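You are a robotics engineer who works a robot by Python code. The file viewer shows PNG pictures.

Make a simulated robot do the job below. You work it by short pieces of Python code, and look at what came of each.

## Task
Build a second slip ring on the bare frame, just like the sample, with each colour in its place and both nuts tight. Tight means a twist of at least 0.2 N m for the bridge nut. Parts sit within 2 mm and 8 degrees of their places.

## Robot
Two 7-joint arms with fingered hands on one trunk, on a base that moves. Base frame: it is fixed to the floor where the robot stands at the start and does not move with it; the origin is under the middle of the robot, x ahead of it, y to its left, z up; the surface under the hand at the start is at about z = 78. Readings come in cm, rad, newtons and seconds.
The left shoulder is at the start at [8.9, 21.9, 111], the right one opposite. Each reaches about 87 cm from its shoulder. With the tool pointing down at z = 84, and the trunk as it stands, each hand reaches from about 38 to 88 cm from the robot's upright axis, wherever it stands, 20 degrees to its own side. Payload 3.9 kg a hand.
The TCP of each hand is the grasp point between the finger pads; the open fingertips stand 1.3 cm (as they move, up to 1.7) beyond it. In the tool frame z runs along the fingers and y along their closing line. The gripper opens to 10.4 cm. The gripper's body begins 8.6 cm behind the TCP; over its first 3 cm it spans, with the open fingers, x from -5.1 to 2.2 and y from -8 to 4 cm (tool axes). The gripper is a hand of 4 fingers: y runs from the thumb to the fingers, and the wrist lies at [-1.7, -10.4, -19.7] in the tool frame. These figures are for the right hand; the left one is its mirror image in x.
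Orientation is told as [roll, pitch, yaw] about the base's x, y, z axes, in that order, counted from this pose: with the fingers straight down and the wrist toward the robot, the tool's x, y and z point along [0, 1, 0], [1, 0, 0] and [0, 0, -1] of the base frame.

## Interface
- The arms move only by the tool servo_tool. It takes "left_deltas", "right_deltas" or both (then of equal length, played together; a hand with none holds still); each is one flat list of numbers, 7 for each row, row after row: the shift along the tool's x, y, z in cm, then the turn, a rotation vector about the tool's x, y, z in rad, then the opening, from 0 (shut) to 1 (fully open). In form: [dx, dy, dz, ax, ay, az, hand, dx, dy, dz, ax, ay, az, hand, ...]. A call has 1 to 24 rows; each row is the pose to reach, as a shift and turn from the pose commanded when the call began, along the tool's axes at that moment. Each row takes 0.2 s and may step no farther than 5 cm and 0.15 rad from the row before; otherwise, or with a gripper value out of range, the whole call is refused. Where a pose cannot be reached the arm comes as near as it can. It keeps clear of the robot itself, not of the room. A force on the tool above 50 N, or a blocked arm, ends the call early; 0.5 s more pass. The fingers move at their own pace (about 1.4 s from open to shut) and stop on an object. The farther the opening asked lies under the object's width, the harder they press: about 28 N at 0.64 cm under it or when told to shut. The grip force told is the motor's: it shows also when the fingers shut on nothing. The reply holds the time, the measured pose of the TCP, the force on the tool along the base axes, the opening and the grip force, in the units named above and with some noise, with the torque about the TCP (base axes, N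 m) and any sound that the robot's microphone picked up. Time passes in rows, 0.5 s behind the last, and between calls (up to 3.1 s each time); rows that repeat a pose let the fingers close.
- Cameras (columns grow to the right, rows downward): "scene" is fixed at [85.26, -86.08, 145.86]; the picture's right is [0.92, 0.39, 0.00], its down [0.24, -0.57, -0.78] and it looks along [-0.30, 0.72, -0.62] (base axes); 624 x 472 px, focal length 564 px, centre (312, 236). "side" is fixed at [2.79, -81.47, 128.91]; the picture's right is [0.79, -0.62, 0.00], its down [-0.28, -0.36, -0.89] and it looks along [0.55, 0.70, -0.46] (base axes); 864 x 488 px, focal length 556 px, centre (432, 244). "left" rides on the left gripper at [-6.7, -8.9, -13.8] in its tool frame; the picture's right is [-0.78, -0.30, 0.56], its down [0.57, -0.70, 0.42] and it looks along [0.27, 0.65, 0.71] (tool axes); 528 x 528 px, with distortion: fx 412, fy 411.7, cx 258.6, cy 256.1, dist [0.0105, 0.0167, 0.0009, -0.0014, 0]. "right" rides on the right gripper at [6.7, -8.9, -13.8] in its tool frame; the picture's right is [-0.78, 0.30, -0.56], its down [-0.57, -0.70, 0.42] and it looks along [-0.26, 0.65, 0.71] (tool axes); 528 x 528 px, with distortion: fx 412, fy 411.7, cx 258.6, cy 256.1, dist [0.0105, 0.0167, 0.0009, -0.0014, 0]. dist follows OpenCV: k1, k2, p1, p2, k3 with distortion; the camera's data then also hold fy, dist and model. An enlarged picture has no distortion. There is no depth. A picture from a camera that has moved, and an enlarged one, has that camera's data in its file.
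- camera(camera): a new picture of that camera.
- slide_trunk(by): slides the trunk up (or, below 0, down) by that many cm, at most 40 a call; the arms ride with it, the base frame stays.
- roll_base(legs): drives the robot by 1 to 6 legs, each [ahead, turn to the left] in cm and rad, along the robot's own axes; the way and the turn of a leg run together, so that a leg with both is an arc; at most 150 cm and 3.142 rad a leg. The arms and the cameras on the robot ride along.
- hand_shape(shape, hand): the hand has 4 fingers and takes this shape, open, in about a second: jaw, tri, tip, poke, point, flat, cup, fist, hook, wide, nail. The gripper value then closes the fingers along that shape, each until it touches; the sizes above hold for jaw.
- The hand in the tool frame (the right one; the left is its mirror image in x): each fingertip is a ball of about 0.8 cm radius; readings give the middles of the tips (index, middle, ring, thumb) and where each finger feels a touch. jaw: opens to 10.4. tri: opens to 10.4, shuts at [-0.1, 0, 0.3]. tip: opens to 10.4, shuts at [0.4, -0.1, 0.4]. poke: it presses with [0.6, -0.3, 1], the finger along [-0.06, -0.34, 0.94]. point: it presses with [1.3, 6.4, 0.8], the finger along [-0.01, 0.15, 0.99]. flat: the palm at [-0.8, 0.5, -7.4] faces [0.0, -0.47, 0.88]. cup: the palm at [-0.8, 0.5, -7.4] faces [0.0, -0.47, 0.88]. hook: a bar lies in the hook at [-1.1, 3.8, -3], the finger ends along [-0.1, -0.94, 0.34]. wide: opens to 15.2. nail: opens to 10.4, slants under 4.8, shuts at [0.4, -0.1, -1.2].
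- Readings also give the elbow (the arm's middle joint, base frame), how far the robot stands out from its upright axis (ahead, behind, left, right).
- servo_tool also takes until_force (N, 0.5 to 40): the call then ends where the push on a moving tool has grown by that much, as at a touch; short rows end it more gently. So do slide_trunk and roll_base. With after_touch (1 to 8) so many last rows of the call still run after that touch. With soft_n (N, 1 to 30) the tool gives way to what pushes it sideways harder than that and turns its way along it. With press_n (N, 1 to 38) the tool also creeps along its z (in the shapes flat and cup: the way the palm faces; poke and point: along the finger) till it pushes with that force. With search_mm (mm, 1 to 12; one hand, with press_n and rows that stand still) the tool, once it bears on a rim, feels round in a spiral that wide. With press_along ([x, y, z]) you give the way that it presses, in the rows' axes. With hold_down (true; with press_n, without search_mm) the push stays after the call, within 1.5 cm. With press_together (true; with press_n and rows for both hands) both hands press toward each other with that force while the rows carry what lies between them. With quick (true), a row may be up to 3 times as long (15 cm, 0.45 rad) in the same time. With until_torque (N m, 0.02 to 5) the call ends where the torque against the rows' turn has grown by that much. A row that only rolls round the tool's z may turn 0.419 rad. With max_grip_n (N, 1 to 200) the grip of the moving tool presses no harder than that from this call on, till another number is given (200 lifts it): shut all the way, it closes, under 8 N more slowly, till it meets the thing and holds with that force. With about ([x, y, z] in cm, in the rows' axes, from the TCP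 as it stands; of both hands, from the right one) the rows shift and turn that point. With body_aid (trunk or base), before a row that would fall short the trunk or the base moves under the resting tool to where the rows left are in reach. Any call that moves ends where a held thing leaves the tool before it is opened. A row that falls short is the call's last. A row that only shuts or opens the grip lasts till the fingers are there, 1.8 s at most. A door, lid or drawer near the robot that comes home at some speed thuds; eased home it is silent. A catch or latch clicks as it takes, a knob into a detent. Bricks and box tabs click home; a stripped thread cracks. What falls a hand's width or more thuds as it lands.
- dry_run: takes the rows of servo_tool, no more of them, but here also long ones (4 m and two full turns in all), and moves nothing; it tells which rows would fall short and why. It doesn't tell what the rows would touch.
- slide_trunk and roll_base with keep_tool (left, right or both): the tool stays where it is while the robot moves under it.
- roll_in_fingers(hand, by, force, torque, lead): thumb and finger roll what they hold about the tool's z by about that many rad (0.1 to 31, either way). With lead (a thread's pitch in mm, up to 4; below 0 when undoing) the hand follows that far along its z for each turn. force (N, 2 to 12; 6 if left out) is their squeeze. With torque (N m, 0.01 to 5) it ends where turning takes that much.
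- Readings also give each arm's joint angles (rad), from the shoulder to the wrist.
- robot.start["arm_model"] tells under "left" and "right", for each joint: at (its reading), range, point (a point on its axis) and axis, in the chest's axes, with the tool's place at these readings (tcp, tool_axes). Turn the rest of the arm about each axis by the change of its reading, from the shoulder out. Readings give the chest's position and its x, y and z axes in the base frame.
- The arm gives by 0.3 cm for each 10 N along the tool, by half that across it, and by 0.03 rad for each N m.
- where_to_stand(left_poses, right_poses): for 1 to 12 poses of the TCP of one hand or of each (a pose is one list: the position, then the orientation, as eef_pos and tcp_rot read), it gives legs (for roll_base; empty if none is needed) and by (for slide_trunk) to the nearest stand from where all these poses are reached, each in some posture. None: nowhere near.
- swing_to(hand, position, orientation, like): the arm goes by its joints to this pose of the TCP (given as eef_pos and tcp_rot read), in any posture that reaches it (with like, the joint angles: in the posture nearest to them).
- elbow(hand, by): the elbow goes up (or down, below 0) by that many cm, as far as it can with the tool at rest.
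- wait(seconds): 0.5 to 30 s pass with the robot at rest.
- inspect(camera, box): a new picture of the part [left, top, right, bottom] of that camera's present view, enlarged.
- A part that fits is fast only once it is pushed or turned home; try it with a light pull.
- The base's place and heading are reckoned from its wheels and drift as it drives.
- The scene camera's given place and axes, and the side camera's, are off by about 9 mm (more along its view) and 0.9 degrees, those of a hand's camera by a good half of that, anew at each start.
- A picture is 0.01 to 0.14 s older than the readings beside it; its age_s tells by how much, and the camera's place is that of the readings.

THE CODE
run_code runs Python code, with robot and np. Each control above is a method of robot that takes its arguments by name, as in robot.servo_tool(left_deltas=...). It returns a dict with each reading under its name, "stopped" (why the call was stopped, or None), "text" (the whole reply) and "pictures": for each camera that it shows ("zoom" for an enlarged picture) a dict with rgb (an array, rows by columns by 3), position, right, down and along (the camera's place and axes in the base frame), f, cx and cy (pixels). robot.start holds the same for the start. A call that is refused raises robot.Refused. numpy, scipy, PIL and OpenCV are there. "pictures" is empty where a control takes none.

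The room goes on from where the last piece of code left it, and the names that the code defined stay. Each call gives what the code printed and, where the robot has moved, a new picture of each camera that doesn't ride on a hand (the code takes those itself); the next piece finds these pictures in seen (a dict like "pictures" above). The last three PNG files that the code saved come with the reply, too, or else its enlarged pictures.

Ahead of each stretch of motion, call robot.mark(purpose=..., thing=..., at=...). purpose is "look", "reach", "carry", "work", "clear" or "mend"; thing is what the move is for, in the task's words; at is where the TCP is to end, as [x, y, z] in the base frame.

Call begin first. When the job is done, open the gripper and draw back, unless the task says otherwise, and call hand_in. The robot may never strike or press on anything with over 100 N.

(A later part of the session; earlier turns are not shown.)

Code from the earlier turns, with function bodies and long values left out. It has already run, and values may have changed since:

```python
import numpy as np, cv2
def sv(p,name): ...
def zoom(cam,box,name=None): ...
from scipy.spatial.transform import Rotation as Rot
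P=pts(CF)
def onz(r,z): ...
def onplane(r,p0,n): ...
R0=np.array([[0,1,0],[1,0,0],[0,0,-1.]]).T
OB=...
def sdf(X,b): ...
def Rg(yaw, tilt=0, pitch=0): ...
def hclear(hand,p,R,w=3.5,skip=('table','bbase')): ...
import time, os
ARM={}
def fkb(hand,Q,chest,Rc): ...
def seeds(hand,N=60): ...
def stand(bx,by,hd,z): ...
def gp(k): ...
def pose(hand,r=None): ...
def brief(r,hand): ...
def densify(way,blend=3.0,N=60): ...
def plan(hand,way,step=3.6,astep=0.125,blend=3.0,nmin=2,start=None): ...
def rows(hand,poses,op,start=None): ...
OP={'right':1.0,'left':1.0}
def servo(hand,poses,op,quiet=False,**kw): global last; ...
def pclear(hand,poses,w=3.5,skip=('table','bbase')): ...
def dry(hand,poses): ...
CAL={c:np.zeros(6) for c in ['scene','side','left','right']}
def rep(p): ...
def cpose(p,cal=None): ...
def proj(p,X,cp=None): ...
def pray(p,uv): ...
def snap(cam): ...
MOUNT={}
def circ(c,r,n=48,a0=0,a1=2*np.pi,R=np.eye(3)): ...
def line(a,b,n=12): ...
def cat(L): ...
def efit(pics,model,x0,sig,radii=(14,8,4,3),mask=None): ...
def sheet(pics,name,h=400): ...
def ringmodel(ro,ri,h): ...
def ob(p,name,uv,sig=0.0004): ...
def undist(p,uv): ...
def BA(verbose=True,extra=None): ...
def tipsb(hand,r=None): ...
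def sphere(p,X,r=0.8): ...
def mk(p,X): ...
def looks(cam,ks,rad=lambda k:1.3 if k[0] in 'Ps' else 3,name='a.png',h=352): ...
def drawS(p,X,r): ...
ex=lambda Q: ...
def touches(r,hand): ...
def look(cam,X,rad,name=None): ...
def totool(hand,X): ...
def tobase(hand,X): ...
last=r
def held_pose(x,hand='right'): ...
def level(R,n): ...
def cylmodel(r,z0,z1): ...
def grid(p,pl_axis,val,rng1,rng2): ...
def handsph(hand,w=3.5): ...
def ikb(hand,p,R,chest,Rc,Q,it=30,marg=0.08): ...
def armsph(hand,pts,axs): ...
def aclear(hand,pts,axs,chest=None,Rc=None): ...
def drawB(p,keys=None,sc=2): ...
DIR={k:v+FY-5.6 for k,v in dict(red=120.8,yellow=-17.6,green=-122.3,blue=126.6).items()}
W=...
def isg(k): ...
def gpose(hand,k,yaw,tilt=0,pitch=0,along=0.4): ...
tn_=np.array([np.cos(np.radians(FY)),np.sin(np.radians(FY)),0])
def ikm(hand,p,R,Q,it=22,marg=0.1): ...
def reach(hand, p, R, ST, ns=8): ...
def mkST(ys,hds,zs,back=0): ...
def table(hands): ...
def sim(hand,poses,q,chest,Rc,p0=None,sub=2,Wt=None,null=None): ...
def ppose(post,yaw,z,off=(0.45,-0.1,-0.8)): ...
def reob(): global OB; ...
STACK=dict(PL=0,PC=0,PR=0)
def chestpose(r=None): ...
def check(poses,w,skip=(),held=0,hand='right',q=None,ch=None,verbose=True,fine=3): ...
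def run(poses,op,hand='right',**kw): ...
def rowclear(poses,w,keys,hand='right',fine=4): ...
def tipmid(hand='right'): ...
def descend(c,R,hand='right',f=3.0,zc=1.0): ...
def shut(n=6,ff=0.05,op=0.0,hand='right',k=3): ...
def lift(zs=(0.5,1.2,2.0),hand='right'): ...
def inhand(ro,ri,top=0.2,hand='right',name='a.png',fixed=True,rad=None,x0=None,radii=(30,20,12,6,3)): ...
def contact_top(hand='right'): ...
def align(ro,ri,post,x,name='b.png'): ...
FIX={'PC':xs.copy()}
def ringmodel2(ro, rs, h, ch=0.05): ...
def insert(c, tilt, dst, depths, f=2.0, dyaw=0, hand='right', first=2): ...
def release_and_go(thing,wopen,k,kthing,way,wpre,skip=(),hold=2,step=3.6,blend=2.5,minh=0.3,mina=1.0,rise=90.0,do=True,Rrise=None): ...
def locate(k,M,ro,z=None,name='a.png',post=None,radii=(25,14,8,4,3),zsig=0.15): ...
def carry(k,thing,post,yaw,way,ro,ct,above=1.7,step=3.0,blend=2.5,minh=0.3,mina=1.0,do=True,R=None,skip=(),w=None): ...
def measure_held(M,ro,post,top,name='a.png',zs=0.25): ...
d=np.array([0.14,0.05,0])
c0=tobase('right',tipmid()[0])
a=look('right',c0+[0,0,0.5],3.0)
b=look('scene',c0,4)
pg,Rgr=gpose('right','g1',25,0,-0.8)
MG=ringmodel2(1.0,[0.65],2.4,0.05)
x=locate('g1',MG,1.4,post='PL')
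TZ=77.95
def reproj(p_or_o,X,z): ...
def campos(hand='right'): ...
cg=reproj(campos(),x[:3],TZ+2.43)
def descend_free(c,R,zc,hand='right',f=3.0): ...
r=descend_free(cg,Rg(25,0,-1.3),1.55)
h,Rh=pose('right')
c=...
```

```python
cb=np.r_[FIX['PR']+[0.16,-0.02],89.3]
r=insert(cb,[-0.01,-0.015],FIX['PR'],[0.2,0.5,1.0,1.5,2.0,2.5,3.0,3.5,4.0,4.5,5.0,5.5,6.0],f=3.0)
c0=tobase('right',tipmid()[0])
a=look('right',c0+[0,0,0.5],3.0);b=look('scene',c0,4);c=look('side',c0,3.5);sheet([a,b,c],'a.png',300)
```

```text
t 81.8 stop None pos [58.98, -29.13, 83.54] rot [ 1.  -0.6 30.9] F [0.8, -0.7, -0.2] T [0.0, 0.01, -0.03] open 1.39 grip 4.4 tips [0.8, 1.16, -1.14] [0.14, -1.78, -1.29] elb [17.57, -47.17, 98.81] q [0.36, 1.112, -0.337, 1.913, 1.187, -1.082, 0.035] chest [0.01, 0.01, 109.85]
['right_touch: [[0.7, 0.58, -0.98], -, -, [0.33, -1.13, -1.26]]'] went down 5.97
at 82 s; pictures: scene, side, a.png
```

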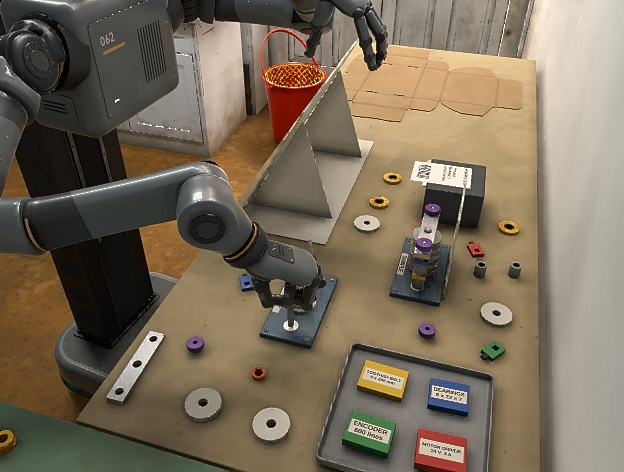

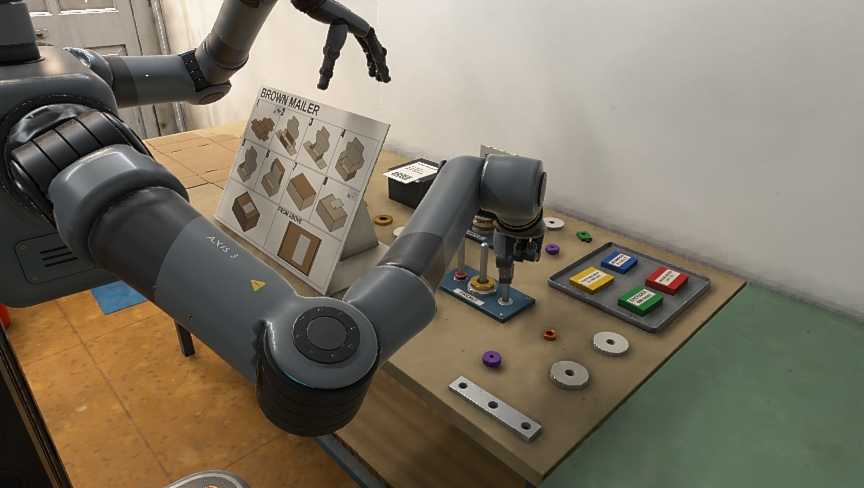

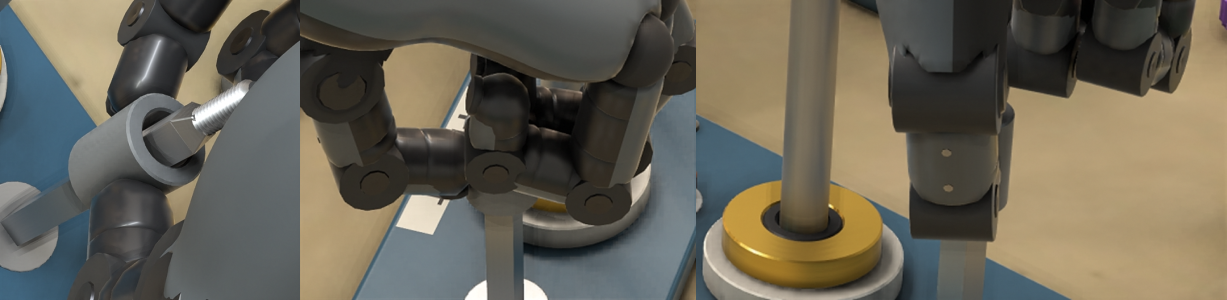

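```python
STACK['PR']=2.4;TF=reob()
print(P['red'].round(2),DIR['red'],OB['sign'][0]+OB['sign'][2]@(OB['sign'][1]*[0,1,1]))
sk=('table','bbase','red')
for tilt in (0,-8,-15,-22,-30):
    print(tilt,' '.join('%d:%.1f%s'%(y,*[(c,k[:4]) for c,k in [max(hclear('right',*gpose('right','red',y,tilt,0,al),3.0,sk) for al in (0.4,1.0))]][0]) for y in range(-90,31,10)))
for tilt in (0,8,15,22):
    print(tilt,' '.join('%d:%.1f%s'%(y,*[(c,k[:4]) for c,k in [hclear('right',*gpose('right','red',y,tilt,0,0.9),4.6,sk)]][0]) for y in range(90,141,10)))
```

```text
[82.03  2.01 78.79] 121.25458857099501 [77.86441056 -0.72529448 94.59404379]
0 -90:-0.7sign -80:-1.2sign -70:-0.9sign -60:-0.6sign -50:-0.6sign -40:-0.4sign -30:-0.8sign -20:-0.9sign -10:-1.5sign 0:-1.5sign 10:-2.1sign 20:-2.6sign 30:-3.3sign
-8 -90:-0.6sign -80:-0.3sign -70:-0.0sign -60:0.4sign -50:0.6sign -40:0.7sign -30:0.5sign -20:0.4sign -10:-0.1sign 0:-0.5sign 10:-1.3sign 20:-1.9sign 30:-2.4sign
-15 -90:-0.4wall -80:0.2sign -70:0.2sign -60:0.9g2 -50:1.1sign -40:1.3box -30:1.3sign -20:1.5sign -10:1.0spla 0:0.4spla 10:-0.1spla 20:-0.7sign 30:-1.3sign
-22 -90:-1.7wall -80:-0.1wall -70:0.7sign -60:1.0g2 -50:0.8g3 -40:0.9g3 -30:1.2box -20:1.3spla -10:1.1spla 0:0.5spla 10:0.0spla 20:-0.0spla 30:-0.1sign
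-30 -90:-3.0wall -80:-1.4wall -70:0.6wall -60:0.8g3 -50:0.3box -40:0.1box -30:-0.1box -20:-0.1box -10:-0.1box 0:-0.1box 10:-0.1box 20:-0.1labe 30:-0.1sign
0 90:-1.2sign 100:-1.7sign 110:-2.0sign 120:-0.3sign 130:0.7wall 140:-0.5wall
8 90:-1.5sign 100:-2.0sign 110:-0.3sign 120:-0.3wall 130:-1.5wall 140:-2.3wall
15 90:-1.9sign 100:-0.3sign 110:-1.0wall 120:-2.3wall 130:-3.3wall 140:-3.9wall
22 90:-0.2g2 100:-1.5wall 110:-3.0wall 120:-4.2wall 130:-5.0wall 140:-5.4wall
at 82 s; pictures: none, as the robot has not moved
```

```python
Zl=zoom('side',[140,270,260,370],'a.png');Zl['cam']='side'
Zm=zoom('scene',[30,250,190,420],'b.png');Zm['cam']='scene'
Zn=zoom('side',[120,400,400,488],'c.png');Zn['cam']='side'
```

```text
at 82 s; pictures: a.png, b.png, c.png
```

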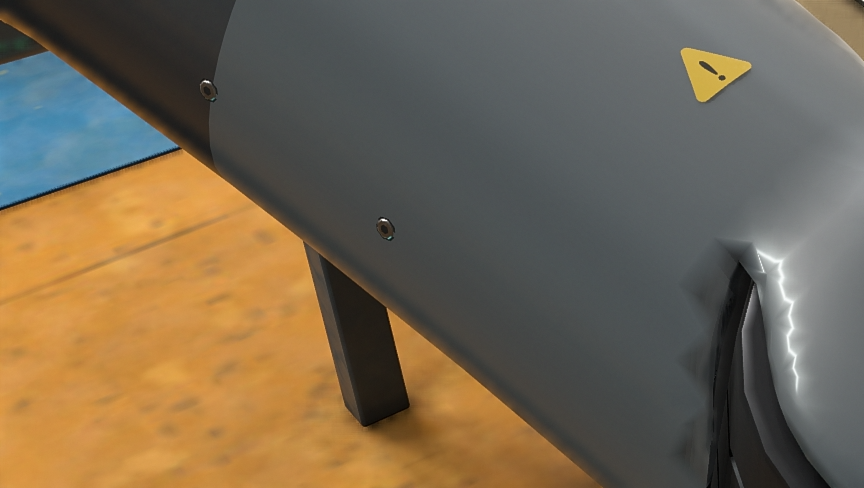

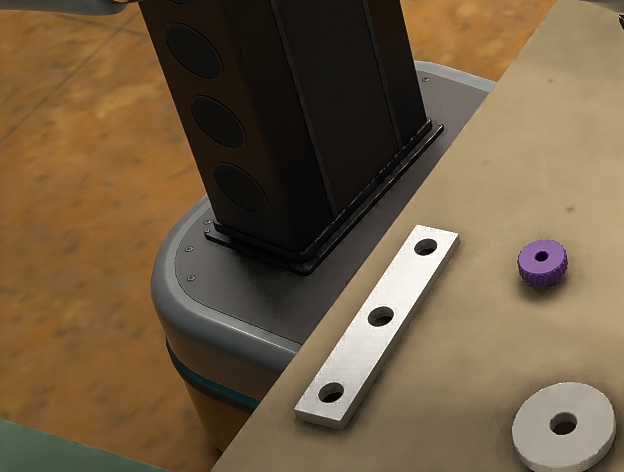

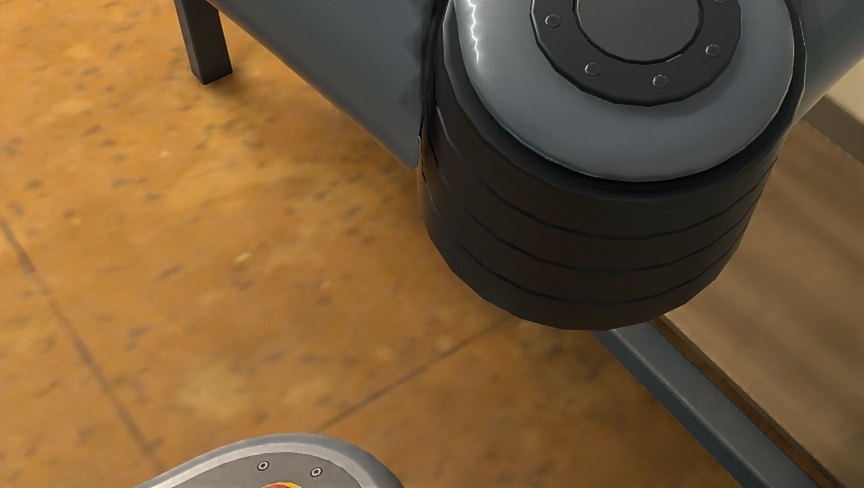

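```python
f=onz(pray(Zl,(365,427)),0);print('leg corner',f.round(1),'depth',(f@tn_).round(1),onz(pray(Zl,(410,405)),0).round(1))
for z in (24,26,28):
    print(z,[onz(pray(Zn,u),z)[:2].round(1).tolist() for u in [(135,487),(215,448),(290,433),(350,445),(400,485)]],[onz(pray(Zm,u),z)[:2].round(1).tolist() for u in [(152,275),(168,325),(280,375),(170,225),(430,62),(490,82)]],'col',[onz(pray(Zm,u),z)[:2].round(1).tolist() for u in [(306,274),(444,124)]])
print('bar',onplane(pray(Zn,(600,340)),f,tn_).round(1),onplane(pray(Zn,(745,485)),f,tn_).round(1))
def simbase(q,tool,c0,c1,h0,h1,n=12,arc=None):
    out=[]
    for s in np.arange(1,n+1)/n:
        c=c0+(c1-c0)*s;Rc=Rot.from_euler('z',h0+(h1-h0)*s,degrees=True).as_matrix()
        Q,e=sim('right',[tool],q,c,Rc,sub=1);q=Q[-1];_,_,pts,axs=fkb('right',q,c,Rc);out.append((aclear('right',pts,axs,c,Rc)[0],e[0]))
    return q,np.array(out)
h,Rh=pose('right')
for HD,bx,by,dz in [(45,8.8,3.6,18),(52,8.5,4.1,18),(52,8.5,4.1,24),(60,8.8,0,20)]:
    c0=chestpose()[0]+[0,0,dz];c1=np.array([bx,by,c0[2]]);ch=(c1,Rot.from_euler('z',HD,degrees=True).as_matrix())
    tool=(h+[0,0,dz],Rh);q,o=simbase(last['right_joint angles'],tool,c0,c1,0,HD);print('stand',HD,bx,by,dz,q.round(2),o.min(0).round(1),o.max(0).round(2))
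    pg,Rgr=gpose('right','red',4,-22,0,0.9)
    pl=plan('right',[(np.array([72,2,101.]),Rg(5,-15)),(pg+[0,1.5,14],Rgr),(pg+[0,0.7,5],Rgr),(pg,Rgr)],start=tool)
    c=check(pl,3,skip=('red',),q=q,ch=ch);q1=c['Q'][-1]
    pp,Rp=np.r_[P['PL'][:2],89.5],Rg(165,-22)
    pl=plan('right',[(pg+[0,0.7,5],Rgr),(pg+[-1,2,17],Rgr),(np.array([70,-8,98.]),Rg(85,-22)),(pp+[0,0,3],Rp),(pp,Rp),(pp-[0,0,4],Rp)],start=(pg,Rgr))
    c=check(pl,2,skip=('red','PL'),q=q1,ch=ch)
```

```text
leg corner [29.8 97.7  0. ] depth 40.0 [33.3 98.3  0. ]
24 [[7.6, 21.1], [13.2, 21.1], [18.0, 19.1], [21.1, 15.4], [22.7, 9.8]] [[-19.1, -16.5], [-13.2, -20.7], [0.4, -21.1], [-22.2, -10.7], [-12.9, 20.9], [-4.7, 20.8]] col [[-5.3, -10.3], [-5.4, 13.0]]
26 [[7.5, 19.2], [13.0, 19.2], [17.7, 17.2], [20.8, 13.5], [22.4, 8.0]] [[-17.3, -17.7], [-11.6, -21.8], [1.8, -22.2], [-20.4, -11.9], [-11.3, 19.1], [-3.2, 19.1]] col [[-3.8, -11.6], [-3.9, 11.4]]
28 [[7.4, 17.2], [12.8, 17.2], [17.4, 15.3], [20.4, 11.7], [22.0, 6.3]] [[-15.6, -18.8], [-9.9, -22.8], [3.2, -23.2], [-18.6, -13.1], [-9.7, 17.4], [-1.7, 17.3]] col [[-2.3, -12.8], [-2.4, 9.8]]
bar [39.1 10.2 27.4] [41.  -7.9 27.7]
stand 45 8.8 3.6 18 [-1.12  0.36  1.11  2.29  1.48 -1.17 -0.44] [17.1  0. ] [26.28  0.  ]
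rows 19 hand (0.22, 'splate', 18) arm 1.6 18 ikerr 0.43 limit 0.02 j 4 qend [ 0.21  0.97 -0.72  1.39  0.18 -1.15  1.28]
rows 31 hand (1.7, 'PC', 30) arm 2.0 0 ikerr 0.0 limit 0.02 j 1 qend [-0.89  1.09  0.43  1.77  1.94 -1.52 -2.66]
stand 52 8.5 4.1 18 [-1.11  0.22  1.23  2.23  1.51 -1.25 -0.53] [14.4  0. ] [26.28  0.  ]
rows 19 hand (0.22, 'splate', 18) arm 0.2 18 ikerr 0.47 limit 0.03 j 4 qend [-0.06  0.91 -0.38  1.43  0.09 -1.15  1.18]
rows 31 hand (1.7, 'PC', 30) arm 0.2 0 ikerr 0.0 limit 0.02 j 1 qend [-0.98  0.89  0.58  1.75  1.86 -1.61 -2.7 ]
stand 52 8.5 4.1 24 [-1.11  0.22  1.23  2.23  1.51 -1.25 -0.53] [14.4  0. ] [29.98  0.  ]
rows 19 hand (0.22, 'splate', 18) arm -4.6 16 ikerr 0.0 limit 0.04 j 4 qend [ 0.    0.51 -0.06  1.13 -0.26 -0.98  0.95]
rows 31 hand (1.7, 'PC', 30) arm -4.7 1 ikerr 0.0 limit 0.03 j 1 qend [-0.87  0.94  0.38  1.59  1.85 -1.5  -2.8 ]
stand 60 8.8 0 20 [-1.1   0.03  1.31  2.29  1.47 -1.3  -0.52] [10.7  0. ] [27.43  0.  ]
rows 19 hand (0.22, 'splate', 18) arm 0.7 18 ikerr 1.88 limit 0.05 j 4 qend [-0.15  0.88 -0.3   1.39  0.07 -1.14  1.24]
rows 31 hand (1.7, 'PC', 30) arm 1.1 0 ikerr 0.0 limit 0.02 j 1 qend [-1.02  0.71  0.62  1.77  1.78 -1.61 -2.69]
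at 82 s; pictures: none, as the robot has not moved
```

```python
def ytp(R,near=60):
    e=Rot.from_matrix(R0.T@R).as_euler('ZYX',degrees=True);y=-e[0];y=(y-near+180)%360-180+near;return np.array([y,e[1],e[2]])
def Rgb(E): E=np.asarray(E);return (R0@Rot.from_euler('ZYX',(E*[-1,1,1]).reshape(-1,3),degrees=True).as_matrix()).reshape(E.shape[:-1]+(3,3))
def simb(hand,X,q0,ch):
    N,M,_=X.shape;m=ARM[hand];Q=np.tile(q0,(N,1)) if np.ndim(q0)==1 else q0.copy();RR=Rgb(X[...,3:]);out=[];PT=[];AX=[];ER=[]
    for j in range(M):
        for it in range(3):
            x,T,pts,axs=fkb(hand,Q,*ch);E=RR[:,j]@T.transpose(0,2,1)
            e=np.c_[(X[:,j,:3]-x)/25,0.5*(E[:,2,1]-E[:,1,2]),0.5*(E[:,0,2]-E[:,2,0]),0.5*(E[:,1,0]-E[:,0,1])]
            if it==2: break
            J=np.concatenate([np.cross(axs,x[:,None]-pts)/25,axs],2).transpose(0,2,1)
            dq=np.einsum('nij,ni->nj',J,np.linalg.solve(J@J.transpose(0,2,1)+2e-4*np.eye(6),e[...,None])[...,0]);Q=Q+np.clip(dq,-.35,.35)
        out.append(Q);PT.append(pts);AX.append(axs);ER.append(np.linalg.norm(e,axis=1)*25)
    return np.stack(out,1),np.stack(PT,1),np.stack(AX,1),np.stack(ER,1),RR
def minsdf(X,r,boxes):
    sh=X.shape[:-2];X=X.reshape(-1,X.shape[-2],3).astype(np.float32);c=X.mean(1);rad=(np.linalg.norm(X-c[:,None],axis=2)+r).max(1);out=np.full(len(X),6.,np.float32)
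    for b in boxes:
        b=tuple(v.astype(np.float32) for v in b)
        I=np.where((sdf(c,b)-rad<5)&((X[:,:,2]-r).min(1)<b[0][2]+np.abs(b[2][2])@b[1]+4))[0]
        if len(I): out[I]=np.minimum(out[I],(sdf(X[I],b)-r).min(1))
    return out.reshape(sh)
from math import comb
def optpath(pre,post,q0,ch,w,skip=(),held=0,hb=0.9,hand='right',want=1.6,wantA=2.5,N=60,iters=7,seed=0,nb=16,zup=None,quiet=False):
    # pre, post: lists of 6-vectors (x,y,z,yaw,tilt,pitch) flown straight; a Bezier joins pre[-1] to post[0]
    rg=np.random.default_rng(seed);pre=np.array(pre,float);post=np.array(post,float);a,b=pre[-1],post[0]
    S=handsph(hand,w)
    if held: S=np.r_[S,np.c_[circ([0.45,-0.1,-1.1+hb-0.5],max(held-0.45,0.1),10)[0],np.full(10,0.5)]]
    boxes=[v for k,v in OB.items() if k not in skip and k!='table'];aboxes=[v for k,v in OB.items() if v[0][2]+v[1][2]>85 or k=='table']
    def dens(L):
        o=[L[0]]
        for u,v in zip(L[:-1],L[1:]):
            n=int(max(1,np.ceil(np.linalg.norm((v-u)*[1,1,1,.3,.3,.3])/2.5)));o+=[u+(v-u)*t/n for t in range(1,n+1)]
        return np.array(o)
    A,B=dens(pre),dens(post);da=(pre[-1]-pre[-2]) if len(pre)>1 else np.zeros(6);db=(post[0]-post[1]) if len(post)>1 else np.zeros(6)
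    da=da/max(np.linalg.norm(da[:3]),1e-6);db=db/max(np.linalg.norm(db[:3]),1e-6)
    nb=int(max(8,np.linalg.norm((b-a)*[1,1,1,.35,.3,.3])/2.2+5));t=np.linspace(0,1,nb+1)[1:-1];Bz=np.array([comb(5,i)*t**i*(1-t)**(5-i) for i in range(6)]).T
    def build(V):
        n=len(V);C=np.zeros((n,6,6));C[:,0]=a;C[:,5]=b;C[:,1]=a+da*(0.8+np.abs(V[:,:1]));C[:,4]=b+db*(0.8+np.abs(V[:,1:2]))
        C[:,2]=a+(b-a)*0.3;C[:,3]=a+(b-a)*0.7;C[:,2,:5]+=V[:,2:7];C[:,3,:5]+=V[:,7:12]
        return np.concatenate([np.tile(A,(n,1,1)),np.einsum('ti,nij->ntj',Bz,C),np.tile(B,(n,1,1))],1)
    def ev(V):
        X=build(V);Q,PT,AX,ER,RR=simb(hand,X,np.array(q0,float),ch);n,M,_=X.shape
        hc=minsdf(np.einsum('nmij,kj->nmki',RR,S[:,:3])+X[:,:,None,:3],S[:,3],boxes)
        XA,r=armsph(hand,PT.reshape(-1,7,3),AX.reshape(-1,7,3));ac=np.minimum(minsdf(XA,r,aboxes),(sdf(XA[:,3:],(ch[0]+ch[1]@np.array([2,0,-4]),np.array([10,13,12]),ch[1]))-r[3:]).min(1)+2).reshape(n,M)
        lim=np.minimum(Q-ARM[hand]['lo'],ARM[hand]['hi']-Q).min(2);D=np.diff(X,axis=1)*[1,1,1,.22,.3,.3];L=np.linalg.norm(D,axis=2)
        U=D/(L[...,None]+1e-6);cur=(np.linalg.norm(np.diff(U,axis=1),axis=2)**2).sum(1)
        cost=L.sum(1)+4*cur+12*(np.maximum(want-hc,0)**2).sum(1)+60*np.maximum(0.4-hc,0).sum(1)+4*(np.maximum(wantA-ac,0)**2).sum(1)+150*(np.maximum(0.2-lim,0)**2).sum(1)+10*np.maximum(ER-0.3,0).sum(1)+2*np.abs(np.diff(Q,axis=1)).sum((1,2))
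        return cost,X,Q,hc,ac,lim,ER
    zt=max(a[2],b[2])+3 if zup is None else zup
    mu=np.array([2,2,0,0,zt-(a[2]*.7+b[2]*.3),0,0,0,0,zt-(a[2]*.3+b[2]*.7),0,0.]);sg=np.array([2,2,5,5,6,20,6,5,5,6,20,6.]);best=None
    for it in range(iters):
        V=mu+sg*rg.normal(size=(N,12));V[0]=mu
        if best is not None: V[1]=best[1]
        o=ev(V);I=np.argsort(o[0])[:max(6,N//7)]
        if best is None or o[0][I[0]]<best[0]: best=(o[0][I[0]],V[I[0]].copy(),[z[I[0]] for z in o[1:]])
        mu=V[I].mean(0);sg=0.55*V[I].std(0)+0.4*sg
    X,Q,hc,ac,lim,ER=best[2];mid=slice(len(A),len(X)-len(B));l7=np.minimum(Q-ARM[hand]['lo'],ARM[hand]['hi']-Q).min(0)
    res=dict(X=X,Q=Q,hc=hc,ac=ac,lim=lim.min(),err=ER.max(),cost=best[0],nA=len(A),nB=len(B))
    if not quiet: print('hand start %.1f mid %.1f end %.1f | arm %.1f@%d/%d | lim %.2f j%d | err %.1f | zmax %.0f | q'%(hc[:len(A)].min(),hc[mid].min(),hc[-len(B):].min(),ac.min(),ac.argmin(),len(X),lim.min(),l7.argmin()+1,ER.max(),X[:,2].max()),Q[-1].round(2))
    return res
def v6(p,R,near=60): return np.r_[p,ytp(R,near)]
def up(v,d,dx=0,dy=0): return np.array(v,float)+[dx,dy,d,0,0,0]
def g6(k,yaw,tilt=0,pitch=0,along=0.4): p,R=gpose('right',k,yaw,tilt,pitch,along);return np.r_[p,yaw,tilt,pitch]
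def p6(post,yaw,z,tilt=0): return np.r_[np.r_[P[post][:2],z]-Rg(yaw,tilt)@[0.45,-0.15,-1.1],yaw,tilt,0]
def rehearse(ch,q,cur,SEQ,iters=4):
    global OB
    OBs=dict(OB);out=[]
    for k,g,post,pyaw in SEQ:
        if k in('z',): ch=(ch[0]+[0,0,g],ch[1]);continue
        print('%-7s reach '%k,end='');r1=optpath(cur,[up(g,4),g],q,ch,W[k],skip=(k,post,'PC') if len(cur)>1 else (k,),iters=iters,N=40)
        OB.pop(k,None);e=p6(post,pyaw,85.5,g[4] if k in DIR else 0)
        print('        carry ',end='');r2=optpath([g,up(g,3)],[up(e,5),e],r1['Q'][-1],ch,W[k]-1,skip=(post,),held=(W[k]-0.8)/2,iters=iters,N=40)
        q=r2['Q'][-1];cur=[e,up(e,4.5)]
    OB=OBs
SEQ=[('red',g6('red',4,-22,0,0.9),'PL',168),('wD',g6('wD',90),'PC',55),('b2',g6('b2',118),'PC',55),('yellow',g6('yellow',50,0,0,0.9),'PR',165),('g2',g6('g2',115),'PL',55),('wE',g6('wE',60),'PC',40),('b1',g6('b1',95),'PC',55),('green',g6('green',-32,0,0,0.9),'PL',0),('g4',g6('g4',0,-12),'PR',25),('wC',g6('wC',25),'PC',25),('b4',g6('b4',-55),'PC',25),('blue',g6('blue',28),'PR',0),('g3',g6('g3',-62,8),'PL',20),('wB',g6('wB',25),'PC',25)]
def standafter(HD,bx,dz):
    Rr=bx/np.sin(np.radians(HD));by=Rr*(1-np.cos(np.radians(HD)));Rc=Rot.from_euler('z',HD,degrees=True).as_matrix();c=np.array([bx,by,109.8+dz])
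    x,T,_,_=fkb('right',np.array(last['right_joint angles']),c,Rc);return (c,Rc),v6(x[0],T[0])
t0=time.time();ch,cur=standafter(38,11.3,15);print(ch[0],cur);rehearse(ch,np.array(last['right_joint angles']),[cur],SEQ);print(time.time()-t0)
```

```text
[ 11.3          3.89090203 124.8       ] [75.71565432 17.22568986 98.63212993 68.98297689  0.98666657 -0.67697148]
red     reach hand start 6.0 mid 1.8 end 0.2 | arm 2.5@19/23 | lim 0.57 j4 | err 0.0 | zmax 99 | q [ 0.24  0.82 -0.63  1.47  0.07 -1.28  1.12]
        carry hand start 0.4 mid 0.0 end 2.2 | arm 2.5@2/39 | lim -0.25 j1 | err 0.4 | zmax 90 | q [-1.29  1.95  0.07  1.62 -0.3   1.07 -0.27]
wD      reach hand start -0.7 mid 2.1 end 0.4 | arm 5.9@25/26 | lim -0.14 j1 | err 0.0 | zmax 89 | q [ 0.1   1.52 -1.03  1.78 -0.64  0.29  1.49]
        carry hand start 0.7 mid 1.6 end 0.8 | arm 5.9@0/23 | lim 0.20 j2 | err 0.0 | zmax 90 | q [-0.03  2.16 -1.49  2.19  1.34  0.6  -0.03]
b2      reach hand start 0.8 mid 1.6 end 1.0 | arm 2.8@27/28 | lim 0.24 j2 | err 0.0 | zmax 89 | q [ 0.32  1.21 -0.94  1.51 -1.12  0.79  1.57]
        carry hand start 1.0 mid 1.4 end 0.7 | arm 2.8@0/29 | lim 0.21 j2 | err 0.1 | zmax 91 | q [ 0.12  2.15 -1.62  2.18  1.3   0.57 -0.02]
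yellow  reach hand start 1.0 mid 0.3 end -0.3 | arm 6.0@0/20 | lim -0.12 j4 | err 0.0 | zmax 91 | q [ 0.2   1.8  -1.85  2.5   2.1   0.86 -1.02]
        carry hand start 0.0 mid 0.3 end -0.5 | arm 6.0@0/31 | lim -0.09 j4 | err 0.0 | zmax 90 | q [-0.01  1.91 -1.19  1.5  -0.64  1.19  0.07]
g2      reach hand start -0.1 mid -0.1 end 1.4 | arm 1.5@25/28 | lim -0.01 j4 | err 1.8 | zmax 95 | q [ 0.69  1.03 -1.24  0.4  -0.61  1.34  0.93]
        carry hand start 1.4 mid 1.6 end 0.6 | arm 1.4@2/27 | lim 0.04 j3 | err 17.2 | zmax 96 | q [ 1.21  2.31 -2.53  2.26  1.04  0.2   0.  ]
wE      reach hand start -0.2 mid 1.4 end 1.2 | arm 6.0@0/24 | lim 0.04 j3 | err 0.0 | zmax 91 | q [ 0.69  1.28 -1.81  0.77  0.35  0.7   1.22]
        carry hand start 1.2 mid 1.4 end 0.8 | arm 6.0@0/25 | lim 0.15 j4 | err 0.0 | zmax 90 | q [ 0.66  2.21 -2.07  2.27  1.64  0.42 -0.22]
b1      reach hand start 0.8 mid 1.5 end 1.3 | arm 6.0@0/32 | lim 0.16 j4 | err 0.0 | zmax 89 | q [ 0.93  1.16 -1.71  1.56 -0.86  0.22  2.  ]
        carry hand start 1.3 mid 1.4 end 0.7 | arm 6.0@0/31 | lim 0.18 j2 | err 0.0 | zmax 90 | q [ 0.94  2.23 -2.38  2.14  0.95  0.42  0.14]
green   reach hand start 0.7 mid 2.2 end 0.9 | arm 1.4@28/29 | lim -0.31 j3 | err 0.0 | zmax 95 | q [ 1.27  1.33 -2.62  1.32  0.61 -0.35  2.64]
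        carry hand start 0.9 mid 1.0 end 0.0 | arm 1.4@0/25 | lim -0.13 j3 | err 0.0 | zmax 90 | q [ 0.96  2.18 -2.46  2.26 -0.73 -0.65  2.69]
g4      reach hand start -0.0 mid 1.0 end 1.0 | arm 1.7@13/22 | lim 0.09 j4 | err 0.0 | zmax 93 | q [ 0.75  1.3  -1.6   1.93  0.35 -1.22  1.97]
        carry hand start 1.0 mid 1.0 end 2.5 | arm 2.6@0/27 | lim -0.24 j3 | err 0.0 | zmax 97 | q [ 1.59  2.75 -2.81  1.98  0.    0.13  1.1 ]
wC      reach hand start -0.1 mid 2.4 end 1.0 | arm 6.0@0/18 | lim -0.82 j3 | err 0.0 | zmax 92 | q [ 2.2   2.55 -3.39  1.03  0.29  0.64  1.  ]
        carry hand start 1.4 mid 2.4 end 0.2 | arm 6.0@0/20 | lim -0.82 j3 | err 0.0 | zmax 95 | q [ 1.61  2.78 -2.84  2.12  0.01 -0.02  1.06]
b4      reach hand start 0.2 mid 1.0 end 1.4 | arm 6.0@0/34 | lim -0.28 j3 | err 0.0 | zmax 95 | q [ 1.22  0.69 -2.    0.96  1.33 -1.18  2.39]
        carry hand start 1.4 mid 1.4 end 0.2 | arm 6.0@0/34 | lim -0.27 j3 | err 0.0 | zmax 97 | q [ 1.61  2.78 -2.84  2.13  0.09 -0.04  0.98]
blue    reach hand start 2.9 mid 1.1 end 1.7 | arm 6.0@0/15 | lim -0.53 j2 | err 0.0 | zmax 93 | q [ 1.68  3.1  -3.09  2.09 -0.01  0.02  0.65]
        carry hand start 2.1 mid 1.0 end 3.1 | arm 6.0@0/18 | lim -0.53 j2 | err 0.0 | zmax 92 | q [ 1.69  2.97 -2.82  2.14  0.1  -0.29  1.15]
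g3      reach hand start -0.0 mid 1.5 end 1.8 | arm 2.5@30/31 | lim -0.41 j2 | err 0.0 | zmax 97 | q [ 1.28  1.01 -2.22  1.28  1.22 -0.95  2.68]
        carry hand start 2.0 mid 2.0 end 0.7 | arm 2.5@0/31 | lim -0.36 j3 | err 0.0 | zmax 97 | q [ 1.68  2.81 -2.92  2.23 -0.16 -0.23  1.24]
wB      reach hand start -0.1 mid 1.2 end 2.9 | arm 6.0@0/23 | lim -0.57 j3 | err 0.0 | zmax 90 | q [ 1.91  2.74 -3.13  1.22  0.16  0.65  0.9 ]
        carry hand start 3.1 mid 2.1 end 0.2 | arm 6.0@0/21 | lim -0.57 j3 | err 0.0 | zmax 95 | q [ 1.61  2.78 -2.84  2.11 -0.05 -0.01  1.13]
19.099807262420654
at 82 s; pictures: none, as the robot has not moved
```

```python
def nullwalk(hand,q,ch,n=30,ds=0.12):
    x0,T0,_,_=fkb(hand,q,*ch);out={0:np.array(q,float)};m=ARM[hand]
    for sgn in (1,-1):
        qq=np.array(q,float);prev=None
        for i in range(1,n):
            x,T,pts,axs=fkb(hand,qq,*ch);J=np.c_[np.cross(axs[0],x[0]-pts[0])/25,axs[0]].T;v=np.linalg.svd(J)[2][-1]
            if prev is None:
                dz=(fkb(hand,qq+1e-3*v,*ch)[2][0,3,2]-pts[0,3,2]);v=v*np.sign(dz)*sgn
            elif v@prev<0: v=-v
            prev=v;qq=qq+ds*v
            for _ in range(2):
                x,T,pts,axs=fkb(hand,qq,*ch);J=np.c_[np.cross(axs[0],x[0]-pts[0])/25,axs[0]].T
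                qq=qq+np.linalg.pinv(J)@np.r_[(x0[0]-x[0])/25,Rot.from_matrix(T0[0]@T[0].T).as_rotvec()]
            if (qq<m['lo']).any() or (qq>m['hi']).any(): break
            out[sgn*i]=qq.copy()
    return dict(sorted(out.items()))
def qinfo(q,ch,hand='right'):
    _,_,pts,axs=fkb(hand,q,*ch);l=np.minimum(q-ARM[hand]['lo'],ARM[hand]['hi']-q)
    return 'q %s elbow %s arm %.1f lim %.2f'%(np.round(q,2),pts[0,3].round(0),aclear(hand,pts,axs,*ch)[0],l.min())
g=g6('red',4,-22,0,0.9)
for dz in (15,24):
    ch,cur=standafter(38,11.3,dz);r1=optpath([cur],[up(g,4),g],np.array(last['right_joint angles']),ch,3,skip=('red',),iters=3,N=40)
    NW=nullwalk('right',r1['Q'][-1],ch)
    for i,q in list(NW.items())[::4]:
        e=p6('PL',165,85.5,-22);print(dz,i,qinfo(q,ch),'\n     ',end='')
        r2=optpath([g,up(g,3,0,0.5)],[up(e,5),e],q,ch,2,skip=('PL','red'),held=1.8,iters=4,N=40,zup=96)
```

```text
hand start 6.0 mid 1.8 end 0.2 | arm 2.6@18/23 | lim 0.55 j4 | err 0.0 | zmax 99 | q [ 0.24  0.83 -0.64  1.48  0.08 -1.28  1.13]
15 -24 q [ 0.65 -0.4   1.11  1.3  -1.13 -0.74  0.07] elbow [ 37.   9. 103.] arm -3.9 lim 0.00 
     hand start 0.5 mid -0.0 end 2.0 | arm -4.8@3/39 | lim -0.66 j6 | err 0.0 | zmax 90 | q [-0.15  0.19  0.84  1.92  0.92 -2.49 -2.7 ]
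15 -20 q [ 0.45 -0.29  0.77  1.31 -0.97 -0.88  0.18] elbow [ 37.   5. 100.] arm -3.4 lim 0.11 
     hand start 0.5 mid -0.1 end 2.0 | arm -4.8@4/39 | lim -0.52 j6 | err 0.0 | zmax 92 | q [-0.27  0.29  0.76  1.94  1.13 -2.38 -2.59]
15 -16 q [ 0.29 -0.12  0.45  1.32 -0.78 -1.02  0.32] elbow [37. -0. 98.] arm -2.7 lim 0.28 
     hand start 0.5 mid -0.1 end 2.0 | arm -4.4@6/39 | lim -0.22 j6 | err 0.0 | zmax 94 | q [-0.46  0.51  0.62  1.94  1.41 -2.14 -2.49]
15 -12 q [ 0.19  0.09  0.16  1.35 -0.57 -1.14  0.5 ] elbow [39. -6. 97.] arm -3.5 lim 0.50 
     hand start 0.5 mid 0.9 end 2.0 | arm -4.5@7/39 | lim -0.00 j6 | err 0.0 | zmax 94 | q [-0.59  0.71  0.53  1.94  1.59 -1.93 -2.48]
15 -8 q [ 0.15  0.34 -0.11  1.38 -0.35 -1.23  0.7 ] elbow [ 42. -12.  98.] arm -4.4 lim 0.74 
     hand start 0.5 mid 0.6 end 2.0 | arm -4.5@2/39 | lim 0.17 j6 | err 0.0 | zmax 95 | q [-0.69  0.9   0.46  1.93  1.73 -1.75 -2.49]
15 -4 q [ 0.16  0.59 -0.37  1.43 -0.13 -1.28  0.91] elbow [ 46. -16. 101.] arm -0.1 lim 0.73 
     hand start 0.5 mid 1.4 end 2.0 | arm -0.1@0/39 | lim 0.29 j4 | err 0.0 | zmax 97 | q [-0.76  1.05  0.42  1.92  1.85 -1.62 -2.52]
15 0 q [ 0.24  0.83 -0.64  1.48  0.08 -1.28  1.13] elbow [ 50. -19. 105.] arm 2.6 lim 0.73 
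     hand start 0.5 mid 1.2 end 2.0 | arm 2.3@4/39 | lim 0.21 j1 | err 0.0 | zmax 99 | q [-0.82  1.18  0.38  1.91  1.95 -1.5  -2.56]
15 4 q [ 0.39  1.02 -0.95  1.52  0.25 -1.25  1.33] elbow [ 53. -20. 110.] arm 4.2 lim 0.76 
     hand start 0.5 mid 2.3 end 2.0 | arm 4.2@0/39 | lim 0.29 j2 | err 0.0 | zmax 96 | q [-0.3   1.95 -0.94  1.7  -0.28  1.04 -0.27]
15 8 q [ 0.61  1.14 -1.28  1.56  0.39 -1.18  1.51] elbow [ 56. -19. 115.] arm 5.8 lim 0.82 
     hand start 0.5 mid 1.5 end 2.0 | arm 6.0@0/39 | lim 0.38 j4 | err 0.0 | zmax 95 | q [ 0.24  1.95 -1.47  1.72 -0.33  1.05 -0.26]
15 12 q [ 0.86  1.19 -1.63  1.58  0.49 -1.11  1.67] elbow [ 58. -17. 119.] arm 6.1 lim 0.90 
     hand start 0.5 mid 1.8 end 2.0 | arm 6.0@0/39 | lim 0.31 j4 | err 0.0 | zmax 96 | q [ 0.67  1.95 -1.9   1.71 -0.36  1.05 -0.25]
15 16 q [ 1.11  1.17 -1.99  1.59  0.58 -1.02  1.82] elbow [ 60. -15. 122.] arm 5.8 lim 0.58 
     hand start 0.5 mid 1.6 end 2.0 | arm 5.8@0/39 | lim 0.22 j3 | err 0.0 | zmax 95 | q [ 1.11  1.95 -2.34  1.69 -0.39  1.05 -0.25]
15 20 q [ 1.35  1.09 -2.33  1.6   0.66 -0.91  1.99] elbow [ 61. -11. 125.] arm 5.6 lim 0.23 
     hand start 0.5 mid 1.4 end 2.0 | arm 5.6@0/39 | lim 0.01 j3 | err 0.2 | zmax 95 | q [ 0.62  1.95 -1.86  1.71 -0.36  1.05 -0.25]
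hand start 6.0 mid 2.0 end 0.2 | arm 1.3@24/25 | lim 0.31 j6 | err 0.0 | zmax 110 | q [ 0.36  0.77 -0.92  1.16  0.09 -1.07  1.34]
24 -29 q [ 0.74 -0.3   1.47  0.95 -1.57 -0.44  0.38] elbow [ 40.   9. 112.] arm -3.4 lim 0.10 
     hand start 0.5 mid 1.1 end 2.0 | arm -3.4@0/39 | lim -0.47 j6 | err 0.0 | zmax 94 | q [-0.04  0.09  0.9   1.64  0.53 -2.31 -3.05]
24 -25 q [ 0.58 -0.26  1.12  0.95 -1.33 -0.57  0.41] elbow [ 39.   6. 110.] arm -3.4 lim 0.14 
     hand start 0.5 mid 1.8 end 2.0 | arm -3.4@0/39 | lim -0.40 j6 | err 0.0 | zmax 96 | q [-0.16  0.17  0.77  1.67  0.75 -2.25 -2.91]
24 -21 q [ 0.42 -0.18  0.77  0.96 -1.1  -0.69  0.48] elbow [ 39.   2. 108.] arm -3.6 lim 0.23 
     hand start 0.5 mid 0.3 end 2.0 | arm -3.6@0/39 | lim -0.22 j6 | err 0.0 | zmax 97 | q [-0.33  0.36  0.58  1.7   1.07 -2.09 -2.75]
24 -17 q [ 0.31 -0.04  0.42  0.98 -0.87 -0.81  0.59] elbow [ 39.  -2. 107.] arm -4.1 lim 0.36 
     hand start 0.5 mid 1.4 end 2.0 | arm -4.1@0/39 | lim -0.03 j6 | err 0.0 | zmax 99 | q [-0.44  0.53  0.44  1.71  1.29 -1.93 -2.67]
24 -13 q [ 0.23  0.14  0.1   1.01 -0.63 -0.92  0.74] elbow [ 41.  -6. 107.] arm -4.8 lim 0.54 
     hand start 0.5 mid 1.2 end 2.0 | arm -4.8@0/39 | lim 0.19 j6 | err 0.0 | zmax 99 | q [-0.52  0.74  0.31  1.71  1.5  -1.74 -2.64]
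24 -9 q [ 0.21  0.34 -0.21  1.05 -0.4  -1.    0.91] elbow [ 43. -11. 108.] arm -3.9 lim 0.74 
     hand start 0.5 mid 1.6 end 2.0 | arm -4.6@3/39 | lim 0.31 j4 | err 0.0 | zmax 99 | q [-0.59  0.99  0.15  1.7   1.72 -1.52 -2.65]
24 -5 q [ 0.24  0.54 -0.52  1.09 -0.17 -1.05  1.09] elbow [ 46. -14. 110.] arm -2.6 lim 0.94 
     hand start 0.5 mid 0.6 end 2.0 | arm -2.7@2/39 | lim 0.45 j4 | err 0.0 | zmax 92 | q [-0.32  1.54 -0.78  1.41 -0.63  1.1  -0.12]
24 -1 q [ 0.33  0.73 -0.84  1.15  0.04 -1.07  1.29] elbow [ 50. -16. 113.] arm 0.4 lim 0.94 
     hand start 0.5 mid 1.6 end 2.0 | arm 0.4@0/39 | lim 0.62 j4 | err 0.0 | zmax 92 | q [-0.01  1.64 -1.21  1.45 -0.43  1.02 -0.23]
24 3 q [ 0.48  0.87 -1.18  1.19  0.22 -1.05  1.48] elbow [ 53. -16. 117.] arm 3.9 lim 0.96 
     hand start 0.5 mid 1.5 end 2.0 | arm 3.9@0/39 | lim 0.66 j4 | err 0.0 | zmax 94 | q [-0.25  1.57 -0.88  1.42 -0.57  1.07 -0.15]
24 7 q [ 0.68  0.94 -1.53  1.23  0.37 -1.    1.67] elbow [ 56. -15. 120.] arm 6.1 lim 1.01 
     hand start 0.5 mid 1.5 end 2.0 | arm 6.0@0/39 | lim 0.38 j1 | err 0.2 | zmax 94 | q [-0.47  1.4  -0.46  1.36 -0.85  1.2  -0.01]
24 11 q [ 0.89  0.95 -1.89  1.26  0.5  -0.92  1.84] elbow [ 58. -12. 124.] arm 5.8 lim 0.67 
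     hand start 0.5 mid 1.5 end 2.0 | arm 5.8@0/39 | lim 0.45 j1 | err 0.7 | zmax 92 | q [-0.49  1.37 -0.4   1.35 -0.9   1.22  0.  ]
24 15 q [ 1.1   0.89 -2.25  1.27  0.62 -0.82  2.03] elbow [ 60.  -8. 126.] arm 5.6 lim 0.32 
     hand start 0.5 mid 1.2 end 2.0 | arm 5.6@0/39 | lim 0.26 j3 | err 1.8 | zmax 91 | q [-0.46  1.42 -0.49  1.37 -0.83  1.19 -0.02]
at 82 s; pictures: none, as the robot has not moved
```

```python
h,Rh=pose('right')
robot.mark(purpose='clear',thing='grey spacer',at=[59.0,-29.1,98.5])
servo('right',[(h,Rh)]*2,3.1/10.4,quiet=True)
r=robot.slide_trunk(by=15);last=r;brief(r,'right')
assert not r['stopped']
robot.mark(purpose='reach',thing='red brush holder',at=[82.0,2.8,78.0])
r=robot.roll_base(legs=[[12.17,0.663]]);last=r;print(r['text'])
H3=snap('right');sv(H3,'a.png')
```

```text
t 85.8 stop None pos [59.04, -29.16, 98.54] rot [ 0.9 -0.6 30.9] F [1.2, 0.6, 0.0] T [0.02, 0.02, 0.02] open 3.03 grip 0.0 tips [0.85, 2.15, -1.18] [0.1, -2.4, -1.31] elb [17.47, -47.39, 113.75] q [0.363, 1.122, -0.346, 1.915, 1.19, -1.073, 0.04] chest [-0.01, 0.01, 124.86]
time: 88.5
left_eef_pos: [49.82, 40.0, 124.13]
left_tcp_rot: [-0.001, 0.003, 0.651]
left_contact_force: [0.5, -0.4, 0.7]
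left_wrist_torque: [0.0, -0.02, -0.04]
left_opening: 10.35
left_gripper_force: 0.1
left_shape: jaw
left_fingertips: [[-1.26, 5.93, 0.28], [1.12, 6.01, 0.4], [3.57, 6.07, 0.01], [-0.04, -5.99, 0.11]]
left_joint angles: [1.216, 0.726, -0.611, 2.119, 0.97, -2.009, 1.23]
left_elbow: [18.4, 51.79, 122.13]
right_eef_pos: [75.79, 16.51, 98.7]
right_tcp_rot: [0.011, -0.015, 1.192]
right_contact_force: [0.0, -0.3, 0.3]
right_wrist_torque: [0.02, -0.01, 0.0]
right_opening: 3.03
right_gripper_force: 0.0
right_shape: nail
right_fingertips: [[0.85, 2.15, -1.18], [-1.13, -0.32, -4.6], [-2.97, -0.73, -5.41], [0.1, -2.4, -1.31]]
right_joint angles: [0.361, 1.122, -0.346, 1.92, 1.183, -1.07, 0.042]
right_elbow: [53.59, -23.04, 113.85]
trunk travel left (down, up): [-70.0, 24.0]
robot x, y, heading: [10.99, 3.72, 0.656]
stands out: [64.5, 24.2, 41.4, 55.0]
chest position: [11.18, 3.8, 124.7]
chest axes: [[0.7952, 0.6064, -0.0008], [-0.6064, 0.7952, -0.0005], [0.0003, 0.0009, 1.0]]
at 88 s; pictures: scene, side, a.png
```

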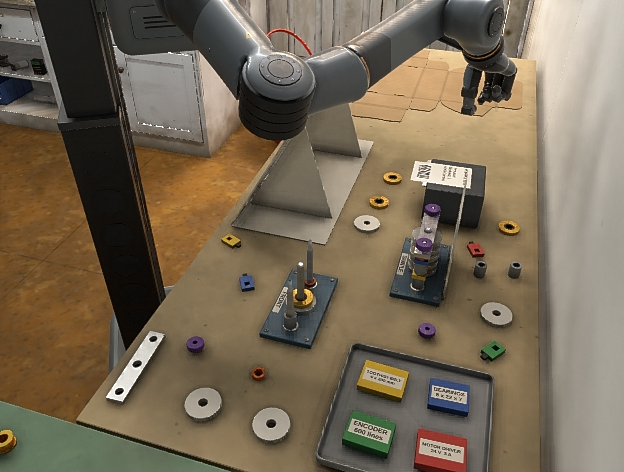

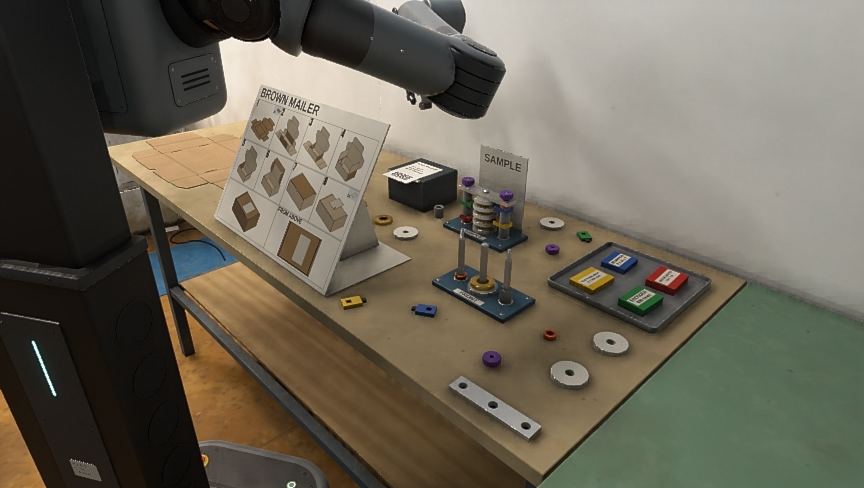

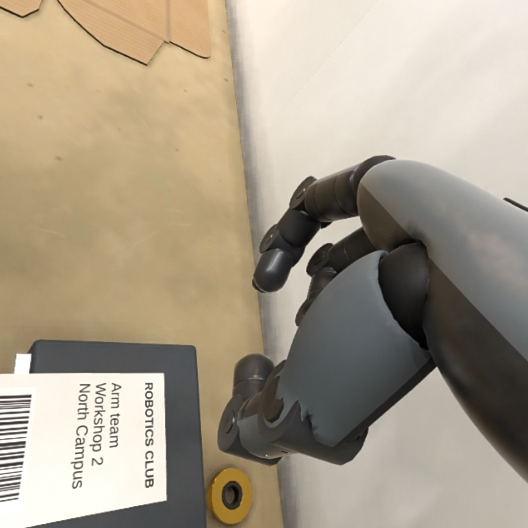

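```python
MB=ringmodel2(2.0,[1.02,0.68],0.8)
a=look('right',P['b4'],3.2);x,q=efit([a],MB,np.r_[P['b4'][:2],78.78,0,0,0,0],[2,2,0.01,1e-4,1e-4,0.002,0.03],radii=(40,25,14,8,4,3));print('hand',x.round(2),q,P['b4'].round(2))
b=look('scene',P['b4'],3.2);x2,q=efit([b],MB,np.r_[P['b4'][:2],78.78,0,0,0,0],[2,2,0.01,1e-4,1e-4,0.002,0.03]);print('scene',x2.round(2),q)
T=tipsb('right');c=look('scene',T[3],3);u=proj(c,np.r_[sphere(c,T[3]),sphere(c,T[2])]);c['ov']=(u,np.ones(len(u),bool))
TL=tipsb('left');d=look('side',TL[3],3);u=proj(d,sphere(d,TL[3]));d['ov']=(u,np.ones(len(u),bool))
sheet([a,b,c,d],'a.png',340)
HL1=snap('left');sv(HL1,'b.png')
```

```text
hand [86.59 11.97 78.78  0.    0.   -0.   -0.  ] [0.65] [86.54 12.14 78.78]
scene [ 8.658e+01  1.208e+01  7.878e+01  0.000e+00 -0.000e+00 -0.000e+00
  3.000e-02] [0.9]
Traceback (most recent call last):
  File "code16", line 48, in sphere
    o,R=cpose(p);d=(X-o)/np.linalg.norm(X-o);a=np.cross(d,[0,0,1.]);a/=np.linalg.norm(a);return circ(X,r,36,R=np.c_[a,np.cross(d,a),d])[0]
        ~~~~~^^^
  File "code15", line 53, in cpose
    o,R=rep(p);x=CAL[p['cam']] if cal is None else cal
        ~~~^^^
  File "code15", line 49, in rep
    U,S,Vt=np.linalg.svd(camR(p));return np.array(p['position'],float),U@Vt
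                         ~~~~^^^
  File "code5", line 4, in camR
    def camR(p): return np.array([p['right'],p['down'],p['along']],float).T
                                  ~^^^^^^^^^
TypeError: 'NoneType' object is not subscriptable
at 88 s; pictures: 241_zoom.png, 242_zoom.png, 243_zoom.png
```

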